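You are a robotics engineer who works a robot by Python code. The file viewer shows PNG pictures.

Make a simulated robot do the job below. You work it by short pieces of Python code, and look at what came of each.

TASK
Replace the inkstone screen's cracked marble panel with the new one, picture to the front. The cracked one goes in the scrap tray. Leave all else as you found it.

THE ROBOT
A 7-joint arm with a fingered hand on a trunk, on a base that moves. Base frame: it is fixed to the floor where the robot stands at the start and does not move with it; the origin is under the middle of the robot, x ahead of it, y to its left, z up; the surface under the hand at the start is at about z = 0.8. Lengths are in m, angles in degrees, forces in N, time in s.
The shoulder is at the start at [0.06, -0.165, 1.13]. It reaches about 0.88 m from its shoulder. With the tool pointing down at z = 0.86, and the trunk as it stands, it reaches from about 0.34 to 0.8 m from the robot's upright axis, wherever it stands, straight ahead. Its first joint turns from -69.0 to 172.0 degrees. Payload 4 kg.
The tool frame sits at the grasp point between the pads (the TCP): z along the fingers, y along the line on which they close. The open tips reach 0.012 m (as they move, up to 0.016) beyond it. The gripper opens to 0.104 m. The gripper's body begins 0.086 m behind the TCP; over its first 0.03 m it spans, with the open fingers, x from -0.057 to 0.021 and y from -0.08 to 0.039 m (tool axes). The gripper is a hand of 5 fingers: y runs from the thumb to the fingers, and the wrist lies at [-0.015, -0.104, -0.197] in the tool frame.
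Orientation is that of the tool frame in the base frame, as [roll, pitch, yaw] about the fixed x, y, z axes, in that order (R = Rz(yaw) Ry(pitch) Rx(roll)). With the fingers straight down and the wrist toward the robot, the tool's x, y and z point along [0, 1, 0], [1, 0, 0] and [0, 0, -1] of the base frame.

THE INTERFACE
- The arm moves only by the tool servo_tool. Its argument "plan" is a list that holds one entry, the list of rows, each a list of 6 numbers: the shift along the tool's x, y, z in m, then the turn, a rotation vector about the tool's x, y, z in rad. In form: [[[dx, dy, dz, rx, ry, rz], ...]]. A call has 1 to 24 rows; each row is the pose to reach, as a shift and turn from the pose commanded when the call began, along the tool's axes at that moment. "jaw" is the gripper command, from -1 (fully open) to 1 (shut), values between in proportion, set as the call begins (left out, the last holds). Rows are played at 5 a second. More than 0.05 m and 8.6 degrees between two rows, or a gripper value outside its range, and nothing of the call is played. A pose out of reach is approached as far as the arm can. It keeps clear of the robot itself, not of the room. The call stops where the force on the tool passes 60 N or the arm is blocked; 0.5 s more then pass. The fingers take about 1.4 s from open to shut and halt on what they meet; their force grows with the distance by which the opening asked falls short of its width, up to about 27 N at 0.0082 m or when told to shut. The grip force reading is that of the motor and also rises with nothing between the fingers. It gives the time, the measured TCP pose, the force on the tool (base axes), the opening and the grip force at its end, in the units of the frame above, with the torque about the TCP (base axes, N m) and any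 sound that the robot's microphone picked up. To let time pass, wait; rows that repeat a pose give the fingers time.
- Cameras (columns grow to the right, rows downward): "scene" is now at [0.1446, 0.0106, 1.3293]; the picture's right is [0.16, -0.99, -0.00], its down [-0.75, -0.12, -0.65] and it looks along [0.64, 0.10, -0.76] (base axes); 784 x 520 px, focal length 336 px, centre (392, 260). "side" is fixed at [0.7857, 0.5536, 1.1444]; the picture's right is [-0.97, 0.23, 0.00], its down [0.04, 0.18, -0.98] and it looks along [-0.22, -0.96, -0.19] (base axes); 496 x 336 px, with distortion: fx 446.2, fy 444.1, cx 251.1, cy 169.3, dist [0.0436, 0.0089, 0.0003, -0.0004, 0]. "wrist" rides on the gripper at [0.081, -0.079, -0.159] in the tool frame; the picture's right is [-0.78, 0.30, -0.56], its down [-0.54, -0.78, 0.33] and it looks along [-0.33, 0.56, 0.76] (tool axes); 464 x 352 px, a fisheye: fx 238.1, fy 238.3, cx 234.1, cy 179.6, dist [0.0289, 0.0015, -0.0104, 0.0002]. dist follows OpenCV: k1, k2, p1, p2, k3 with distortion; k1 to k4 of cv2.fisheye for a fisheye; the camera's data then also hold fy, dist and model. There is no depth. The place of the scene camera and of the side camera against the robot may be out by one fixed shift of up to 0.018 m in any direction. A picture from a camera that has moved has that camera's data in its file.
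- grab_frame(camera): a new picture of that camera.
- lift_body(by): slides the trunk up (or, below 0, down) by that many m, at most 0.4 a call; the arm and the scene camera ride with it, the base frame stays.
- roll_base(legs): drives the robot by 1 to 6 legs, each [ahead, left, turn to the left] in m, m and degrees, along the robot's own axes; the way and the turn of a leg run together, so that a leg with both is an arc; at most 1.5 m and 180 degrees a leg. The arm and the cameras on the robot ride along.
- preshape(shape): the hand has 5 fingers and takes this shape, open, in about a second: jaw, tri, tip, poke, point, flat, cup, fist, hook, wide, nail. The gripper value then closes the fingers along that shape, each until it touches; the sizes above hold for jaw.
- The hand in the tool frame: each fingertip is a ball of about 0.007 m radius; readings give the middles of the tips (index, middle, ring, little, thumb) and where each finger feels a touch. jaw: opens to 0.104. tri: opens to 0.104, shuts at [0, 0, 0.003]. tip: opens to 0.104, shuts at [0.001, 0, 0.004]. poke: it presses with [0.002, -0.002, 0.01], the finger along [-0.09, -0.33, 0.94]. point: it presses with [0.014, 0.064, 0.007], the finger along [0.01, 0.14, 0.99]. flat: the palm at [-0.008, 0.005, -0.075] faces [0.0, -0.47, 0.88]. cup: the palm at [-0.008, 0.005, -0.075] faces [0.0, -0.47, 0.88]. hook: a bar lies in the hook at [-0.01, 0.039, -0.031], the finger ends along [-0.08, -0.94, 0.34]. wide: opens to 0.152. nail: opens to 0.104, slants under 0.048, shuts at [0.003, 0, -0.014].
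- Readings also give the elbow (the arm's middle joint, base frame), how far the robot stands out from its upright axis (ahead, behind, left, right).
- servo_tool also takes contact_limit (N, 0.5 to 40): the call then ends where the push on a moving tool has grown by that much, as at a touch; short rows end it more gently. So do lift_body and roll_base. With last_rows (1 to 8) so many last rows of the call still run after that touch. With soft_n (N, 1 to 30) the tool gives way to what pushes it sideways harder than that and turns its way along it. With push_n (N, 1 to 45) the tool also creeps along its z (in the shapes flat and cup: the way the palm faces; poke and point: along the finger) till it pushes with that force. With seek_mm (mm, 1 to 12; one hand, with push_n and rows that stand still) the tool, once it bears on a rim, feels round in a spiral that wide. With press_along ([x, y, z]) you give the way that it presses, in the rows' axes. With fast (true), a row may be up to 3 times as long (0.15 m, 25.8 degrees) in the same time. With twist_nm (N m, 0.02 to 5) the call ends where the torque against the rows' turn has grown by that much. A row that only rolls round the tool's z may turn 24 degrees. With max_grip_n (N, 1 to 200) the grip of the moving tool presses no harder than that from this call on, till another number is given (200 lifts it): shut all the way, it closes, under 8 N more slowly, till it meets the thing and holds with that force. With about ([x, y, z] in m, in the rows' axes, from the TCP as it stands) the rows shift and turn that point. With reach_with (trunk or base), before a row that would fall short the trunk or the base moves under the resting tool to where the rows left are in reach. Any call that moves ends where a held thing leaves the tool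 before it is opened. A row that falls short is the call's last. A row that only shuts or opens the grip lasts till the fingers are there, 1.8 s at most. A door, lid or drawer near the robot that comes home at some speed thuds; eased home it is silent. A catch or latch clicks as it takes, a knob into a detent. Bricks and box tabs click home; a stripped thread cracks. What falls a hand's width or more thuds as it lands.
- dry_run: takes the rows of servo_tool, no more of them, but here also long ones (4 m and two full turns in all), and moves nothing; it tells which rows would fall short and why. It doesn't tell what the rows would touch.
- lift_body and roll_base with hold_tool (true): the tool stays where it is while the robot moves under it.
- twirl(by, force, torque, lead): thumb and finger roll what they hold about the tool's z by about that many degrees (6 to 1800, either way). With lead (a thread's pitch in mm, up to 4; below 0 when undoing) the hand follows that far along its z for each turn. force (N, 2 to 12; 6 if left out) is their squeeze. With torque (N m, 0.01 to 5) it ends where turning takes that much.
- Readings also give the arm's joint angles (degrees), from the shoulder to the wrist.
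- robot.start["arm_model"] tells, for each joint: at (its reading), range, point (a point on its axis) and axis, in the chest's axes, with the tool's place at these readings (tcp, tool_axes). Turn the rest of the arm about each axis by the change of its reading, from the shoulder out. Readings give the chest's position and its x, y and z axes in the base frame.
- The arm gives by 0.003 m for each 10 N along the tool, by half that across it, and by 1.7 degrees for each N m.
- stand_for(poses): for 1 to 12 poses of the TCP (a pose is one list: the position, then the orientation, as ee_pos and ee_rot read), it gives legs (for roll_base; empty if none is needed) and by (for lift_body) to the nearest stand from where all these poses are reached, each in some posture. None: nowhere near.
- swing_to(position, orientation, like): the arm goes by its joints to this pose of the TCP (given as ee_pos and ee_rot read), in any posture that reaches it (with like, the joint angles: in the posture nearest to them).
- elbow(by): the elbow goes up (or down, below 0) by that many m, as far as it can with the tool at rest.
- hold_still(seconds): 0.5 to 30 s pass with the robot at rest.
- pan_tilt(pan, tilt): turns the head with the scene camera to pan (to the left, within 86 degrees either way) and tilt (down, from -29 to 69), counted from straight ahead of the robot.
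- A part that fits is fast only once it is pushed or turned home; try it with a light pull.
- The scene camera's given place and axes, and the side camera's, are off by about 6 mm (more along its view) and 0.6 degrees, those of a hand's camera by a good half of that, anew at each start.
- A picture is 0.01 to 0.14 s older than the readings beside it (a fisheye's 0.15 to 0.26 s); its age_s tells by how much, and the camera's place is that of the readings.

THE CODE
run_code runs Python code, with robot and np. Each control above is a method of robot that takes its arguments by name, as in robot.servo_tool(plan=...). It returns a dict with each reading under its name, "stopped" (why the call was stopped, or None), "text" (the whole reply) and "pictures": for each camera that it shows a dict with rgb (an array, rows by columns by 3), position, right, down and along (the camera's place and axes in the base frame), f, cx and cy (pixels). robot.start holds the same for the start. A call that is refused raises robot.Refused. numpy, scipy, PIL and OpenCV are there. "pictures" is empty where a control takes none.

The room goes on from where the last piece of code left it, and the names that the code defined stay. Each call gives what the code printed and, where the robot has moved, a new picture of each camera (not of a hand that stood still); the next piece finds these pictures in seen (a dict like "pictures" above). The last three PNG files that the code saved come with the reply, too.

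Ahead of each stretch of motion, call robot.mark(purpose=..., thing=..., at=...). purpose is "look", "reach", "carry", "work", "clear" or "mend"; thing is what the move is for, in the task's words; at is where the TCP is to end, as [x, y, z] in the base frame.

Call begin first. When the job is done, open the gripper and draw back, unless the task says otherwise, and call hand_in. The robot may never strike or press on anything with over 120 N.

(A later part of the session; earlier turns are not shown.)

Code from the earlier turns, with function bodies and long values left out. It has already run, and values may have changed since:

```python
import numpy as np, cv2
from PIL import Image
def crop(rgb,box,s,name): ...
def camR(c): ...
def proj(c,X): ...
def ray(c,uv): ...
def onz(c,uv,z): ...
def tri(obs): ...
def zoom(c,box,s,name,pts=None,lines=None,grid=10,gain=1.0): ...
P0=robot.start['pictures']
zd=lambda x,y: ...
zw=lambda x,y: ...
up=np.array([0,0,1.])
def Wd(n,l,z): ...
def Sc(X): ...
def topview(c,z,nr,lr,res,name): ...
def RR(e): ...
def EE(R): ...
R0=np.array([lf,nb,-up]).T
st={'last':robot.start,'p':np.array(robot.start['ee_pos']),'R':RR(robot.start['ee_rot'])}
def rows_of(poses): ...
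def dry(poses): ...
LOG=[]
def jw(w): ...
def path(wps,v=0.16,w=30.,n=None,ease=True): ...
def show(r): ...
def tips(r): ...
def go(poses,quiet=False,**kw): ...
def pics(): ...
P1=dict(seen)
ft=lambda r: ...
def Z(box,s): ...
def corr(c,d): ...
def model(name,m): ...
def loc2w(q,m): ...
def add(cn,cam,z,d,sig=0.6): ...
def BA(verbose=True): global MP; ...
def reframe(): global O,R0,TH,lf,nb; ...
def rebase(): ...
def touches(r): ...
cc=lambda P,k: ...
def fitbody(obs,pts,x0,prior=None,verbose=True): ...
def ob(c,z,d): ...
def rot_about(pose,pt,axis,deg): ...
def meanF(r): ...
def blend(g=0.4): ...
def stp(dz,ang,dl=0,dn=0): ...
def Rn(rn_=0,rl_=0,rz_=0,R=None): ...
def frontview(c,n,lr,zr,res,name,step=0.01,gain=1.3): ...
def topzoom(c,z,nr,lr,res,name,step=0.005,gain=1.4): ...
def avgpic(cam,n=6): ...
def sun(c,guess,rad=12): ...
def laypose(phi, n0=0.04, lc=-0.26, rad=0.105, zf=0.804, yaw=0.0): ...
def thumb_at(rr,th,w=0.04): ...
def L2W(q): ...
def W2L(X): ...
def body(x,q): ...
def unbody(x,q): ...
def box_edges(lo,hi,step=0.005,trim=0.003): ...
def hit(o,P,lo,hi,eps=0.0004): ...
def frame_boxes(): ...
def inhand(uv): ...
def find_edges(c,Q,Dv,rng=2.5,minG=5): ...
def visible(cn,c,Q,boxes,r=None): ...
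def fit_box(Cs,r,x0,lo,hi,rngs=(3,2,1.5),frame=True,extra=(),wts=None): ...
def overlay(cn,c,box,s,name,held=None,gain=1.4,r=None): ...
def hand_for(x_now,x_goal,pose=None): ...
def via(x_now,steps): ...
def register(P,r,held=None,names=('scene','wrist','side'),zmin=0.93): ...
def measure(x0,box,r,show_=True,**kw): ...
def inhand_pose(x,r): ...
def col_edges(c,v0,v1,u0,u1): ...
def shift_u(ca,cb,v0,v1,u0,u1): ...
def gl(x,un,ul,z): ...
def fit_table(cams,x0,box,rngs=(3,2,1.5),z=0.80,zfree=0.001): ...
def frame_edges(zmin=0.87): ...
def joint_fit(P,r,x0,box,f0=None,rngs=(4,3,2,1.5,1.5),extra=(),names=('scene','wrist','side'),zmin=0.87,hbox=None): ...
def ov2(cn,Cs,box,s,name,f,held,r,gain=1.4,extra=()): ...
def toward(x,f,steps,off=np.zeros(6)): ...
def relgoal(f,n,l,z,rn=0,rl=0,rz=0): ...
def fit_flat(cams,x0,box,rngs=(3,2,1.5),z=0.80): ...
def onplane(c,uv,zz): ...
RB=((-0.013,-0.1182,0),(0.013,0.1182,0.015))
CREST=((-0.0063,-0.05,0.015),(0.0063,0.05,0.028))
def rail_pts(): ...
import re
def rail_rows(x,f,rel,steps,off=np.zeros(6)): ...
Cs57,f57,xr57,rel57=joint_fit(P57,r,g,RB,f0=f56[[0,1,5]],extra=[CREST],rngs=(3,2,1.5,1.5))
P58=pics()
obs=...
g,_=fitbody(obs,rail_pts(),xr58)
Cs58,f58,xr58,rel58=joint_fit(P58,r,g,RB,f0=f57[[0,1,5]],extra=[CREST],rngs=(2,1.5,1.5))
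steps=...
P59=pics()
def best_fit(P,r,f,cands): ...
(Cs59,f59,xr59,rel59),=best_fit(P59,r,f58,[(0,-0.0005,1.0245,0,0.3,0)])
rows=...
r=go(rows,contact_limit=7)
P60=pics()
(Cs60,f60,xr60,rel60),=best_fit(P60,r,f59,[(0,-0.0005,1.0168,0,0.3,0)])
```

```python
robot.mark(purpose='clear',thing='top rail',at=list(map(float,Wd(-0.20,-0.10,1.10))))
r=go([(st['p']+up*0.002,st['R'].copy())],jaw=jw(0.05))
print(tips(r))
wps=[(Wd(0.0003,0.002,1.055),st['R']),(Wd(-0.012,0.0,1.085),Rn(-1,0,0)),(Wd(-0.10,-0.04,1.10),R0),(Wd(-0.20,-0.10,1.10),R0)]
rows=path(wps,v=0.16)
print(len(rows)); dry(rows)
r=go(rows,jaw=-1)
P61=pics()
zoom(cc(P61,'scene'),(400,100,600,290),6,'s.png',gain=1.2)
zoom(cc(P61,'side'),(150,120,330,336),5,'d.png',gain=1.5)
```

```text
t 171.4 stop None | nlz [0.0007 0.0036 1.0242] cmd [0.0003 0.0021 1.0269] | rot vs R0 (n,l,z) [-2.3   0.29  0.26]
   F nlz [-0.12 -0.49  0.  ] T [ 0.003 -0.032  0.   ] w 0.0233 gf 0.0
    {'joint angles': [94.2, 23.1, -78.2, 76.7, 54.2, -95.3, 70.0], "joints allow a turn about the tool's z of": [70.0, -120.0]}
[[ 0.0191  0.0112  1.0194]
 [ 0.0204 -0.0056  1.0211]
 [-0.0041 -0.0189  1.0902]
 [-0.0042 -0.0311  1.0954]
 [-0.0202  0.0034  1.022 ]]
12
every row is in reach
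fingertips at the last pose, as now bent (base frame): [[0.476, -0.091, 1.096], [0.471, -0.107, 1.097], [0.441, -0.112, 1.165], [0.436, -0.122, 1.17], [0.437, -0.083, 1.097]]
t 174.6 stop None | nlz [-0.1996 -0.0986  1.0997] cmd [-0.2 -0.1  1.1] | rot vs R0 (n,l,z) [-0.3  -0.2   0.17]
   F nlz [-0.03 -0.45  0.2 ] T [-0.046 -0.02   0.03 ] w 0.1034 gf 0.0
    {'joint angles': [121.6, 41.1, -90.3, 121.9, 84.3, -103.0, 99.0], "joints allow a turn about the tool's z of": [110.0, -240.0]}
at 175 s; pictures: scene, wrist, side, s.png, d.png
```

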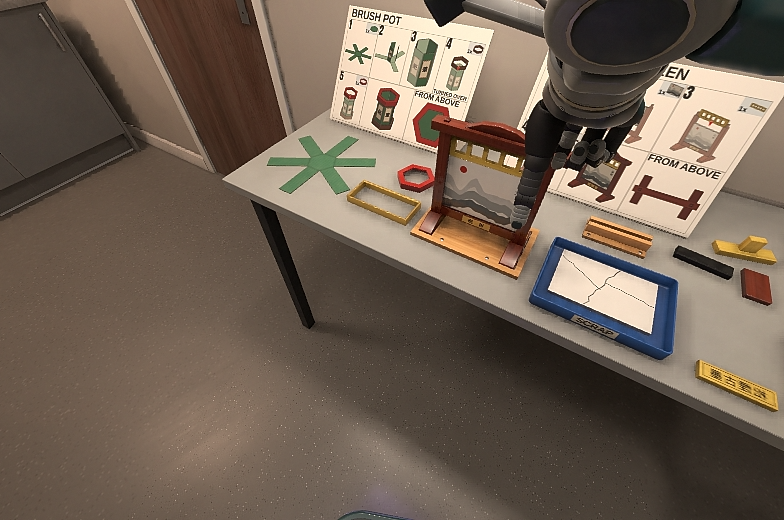

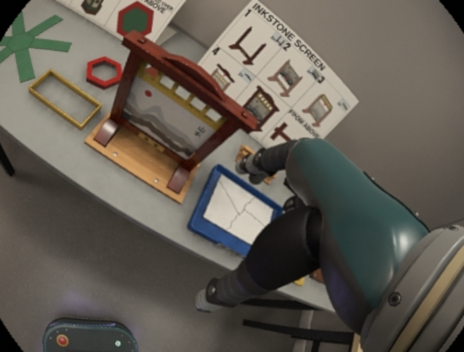

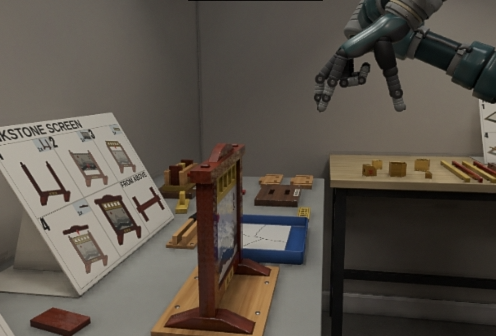

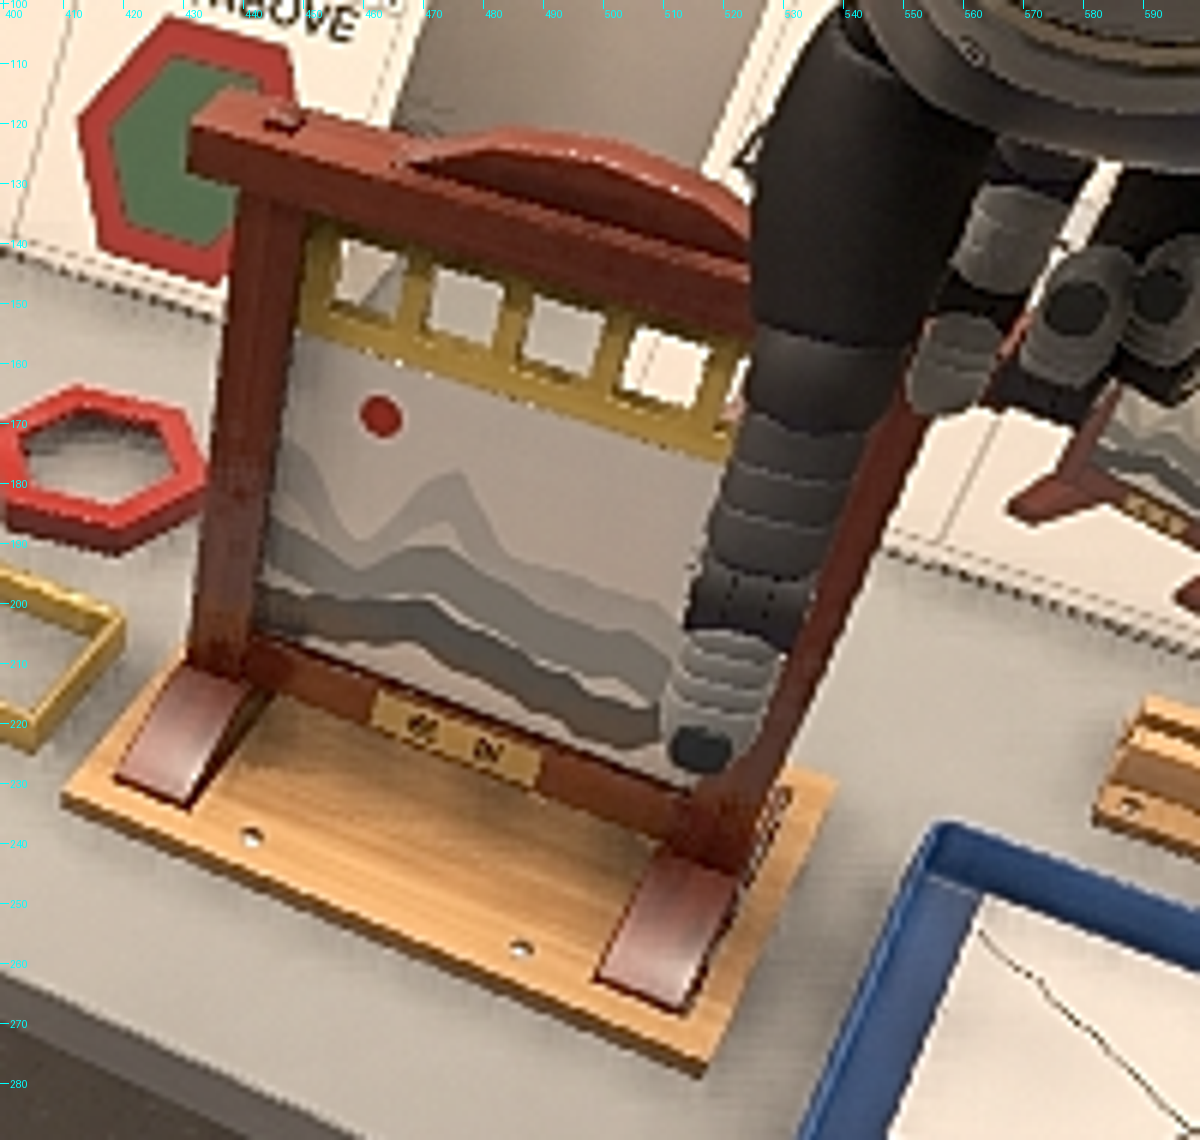

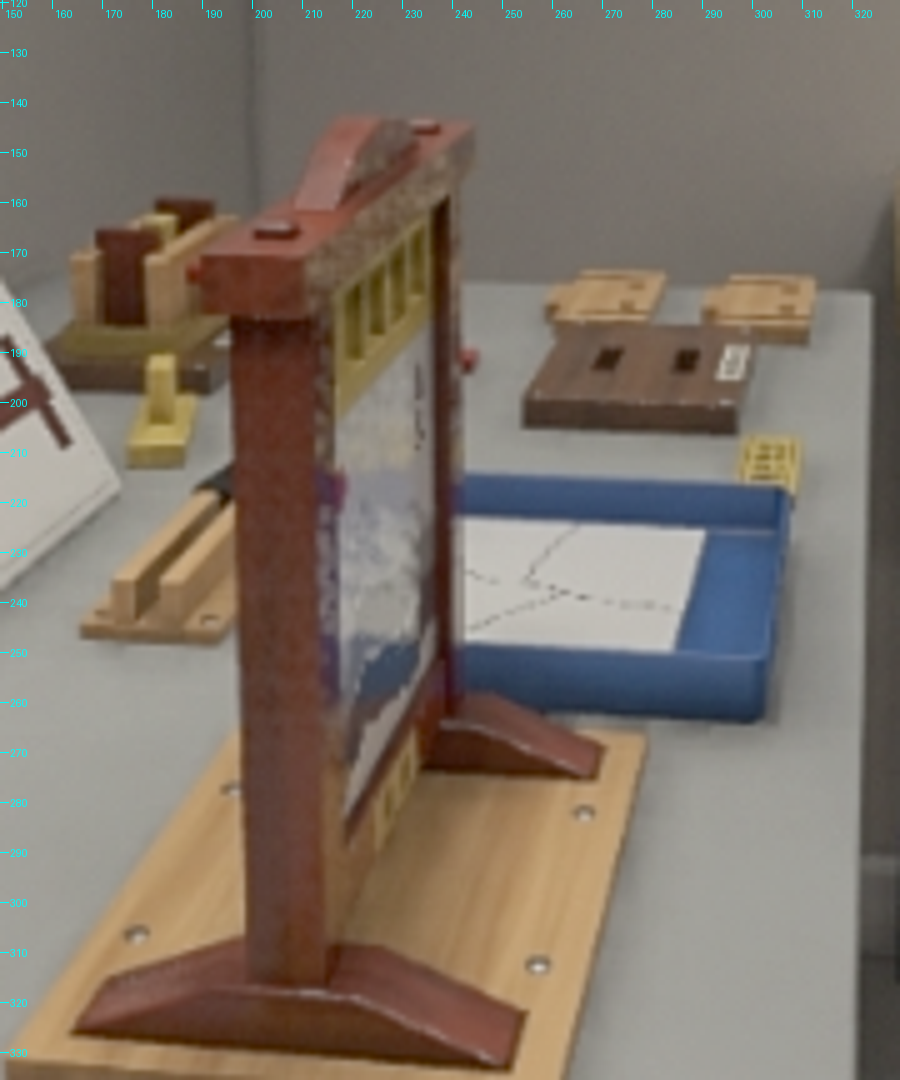

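```python
(Cs61,f61,xr61,rel61),=best_fit(P61,r,f60,[(0,-0.0005,1.0168,0,0.3,0)])
a=Image.fromarray(P0['side']['rgb']).resize((744,504)); b=Image.fromarray(P61['side']['rgb']).resize((744,504))
im=Image.new('RGB',(1488,504)); im.paste(a,(0,0)); im.paste(b,(744,0)); im.save('cmp_side.png')
bx=(220,0,784,430)
a=Image.fromarray(P1['scene']['rgb']).crop(bx).resize((846,645)); b=Image.fromarray(P61['scene']['rgb']).crop(bx).resize((846,645))
im=Image.new('RGB',(1692,645)); im.paste(a,(0,0)); im.paste(b,(846,0)); im.save('cmp_scene.png')
zoom(cc(P61,'wrist'),(70,20,300,270),4.5,'w.png',gain=1.4)
print([ (rr['t'],[ (k,v) for k,v in rr.items() if 'sound' in k.lower() or 'heard' in k.lower()]) for rr in LOG if any(('sound' in k.lower() or 'heard' in k.lower()) for k in rr)])
print([(rr['t'],l) for rr in LOG for l in rr['text'].splitlines() if re.search('thud|click|crack|sound|hear',l)])
```

```text
frame [-0.0005  0.0015  0.5064] held [-0.0009  0.0013  1.0166  0.0144  0.4549  0.4167] 
rel [-0.0003 -0.0003  1.0166  0.0164  0.4548 -0.0897] ends [[-0.0001, 0.1179, 1.0166], [-0.0005, -0.1185, 1.0165]] med 0.36
[]
[]
at 175 s; pictures: cmp_side.png, cmp_scene.png, w.png
```

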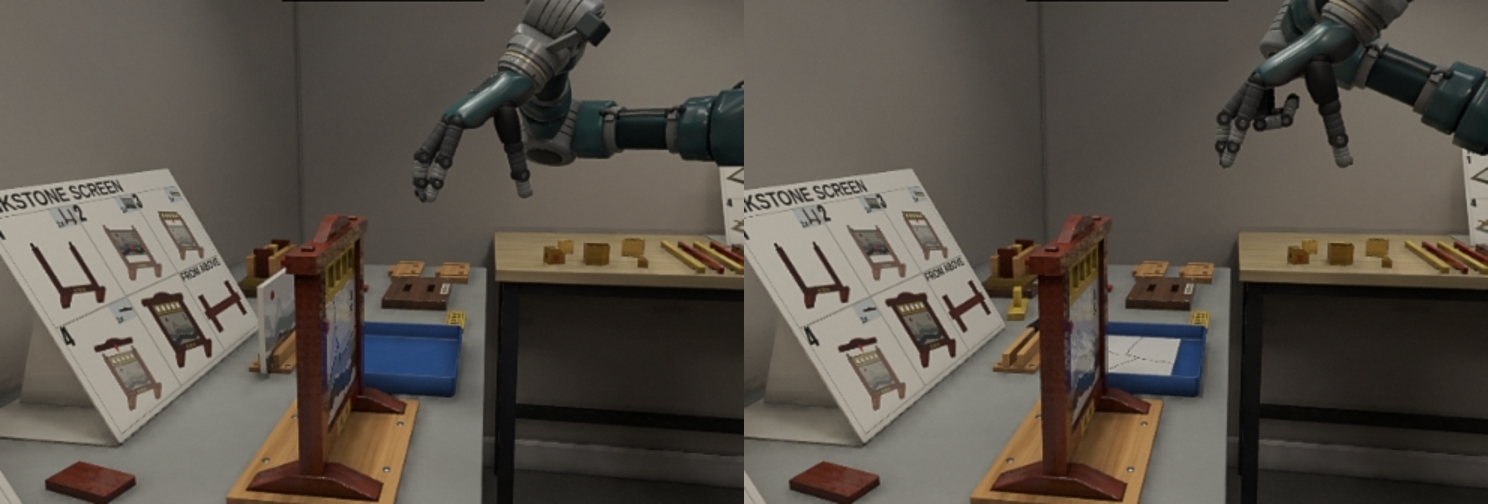

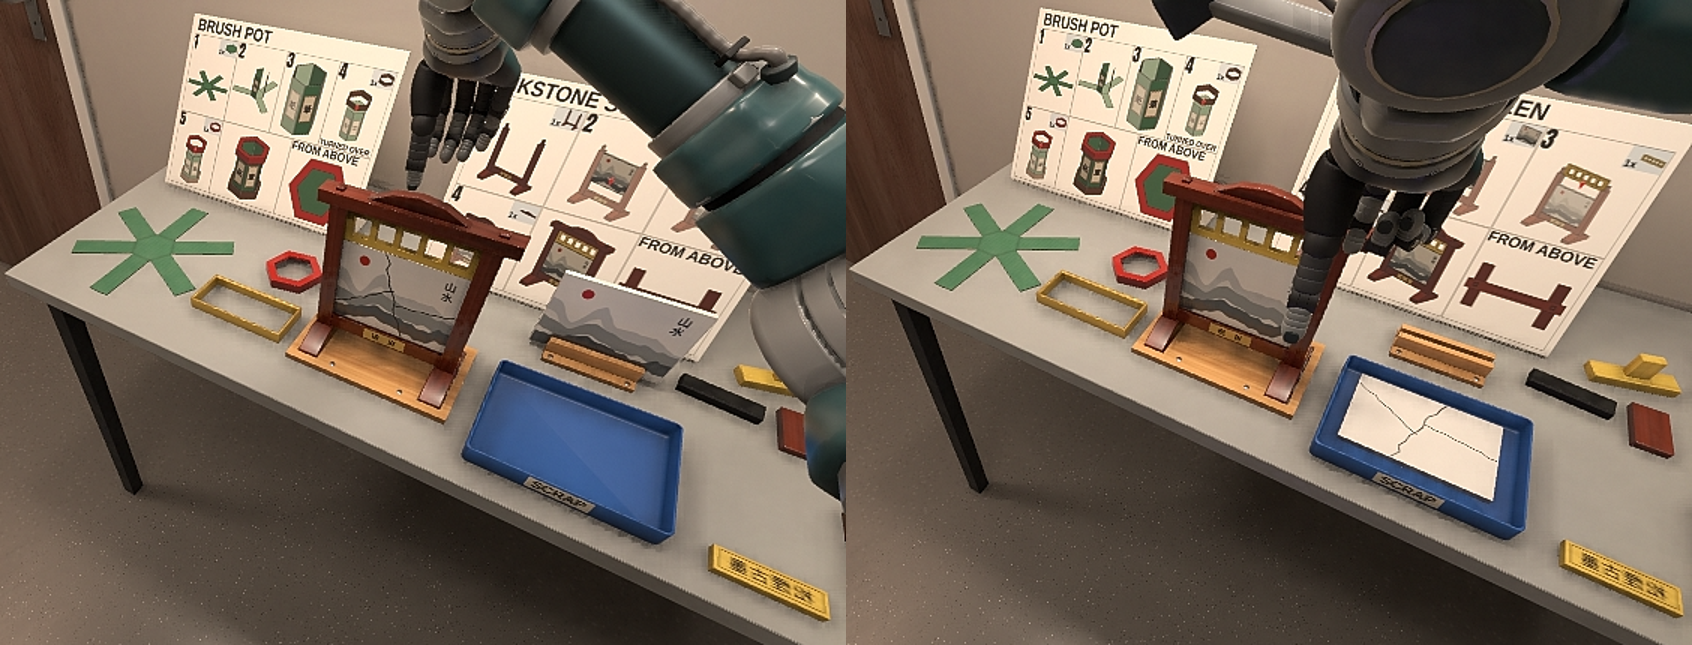

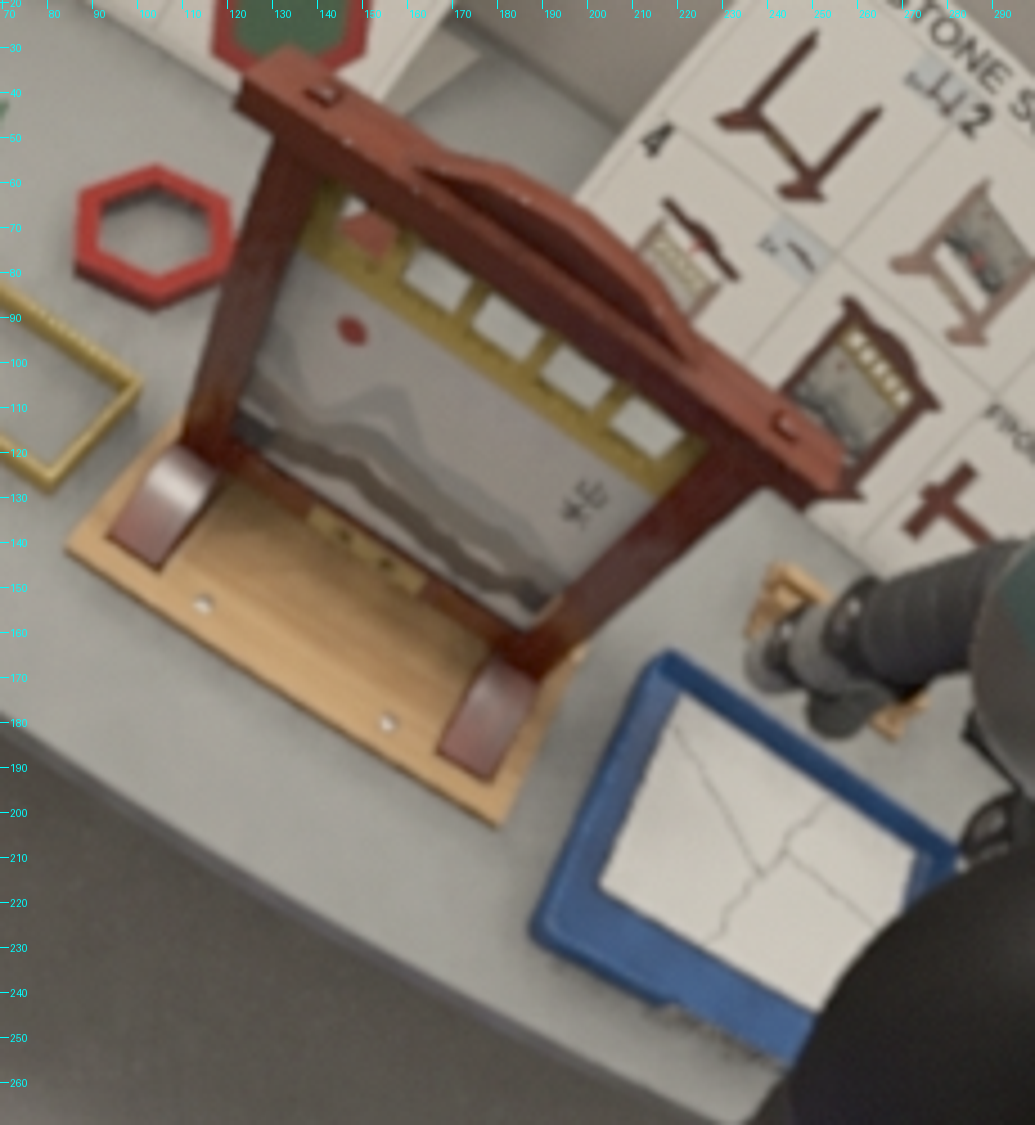

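Request:
hand_in()

```text
Handed in.
```

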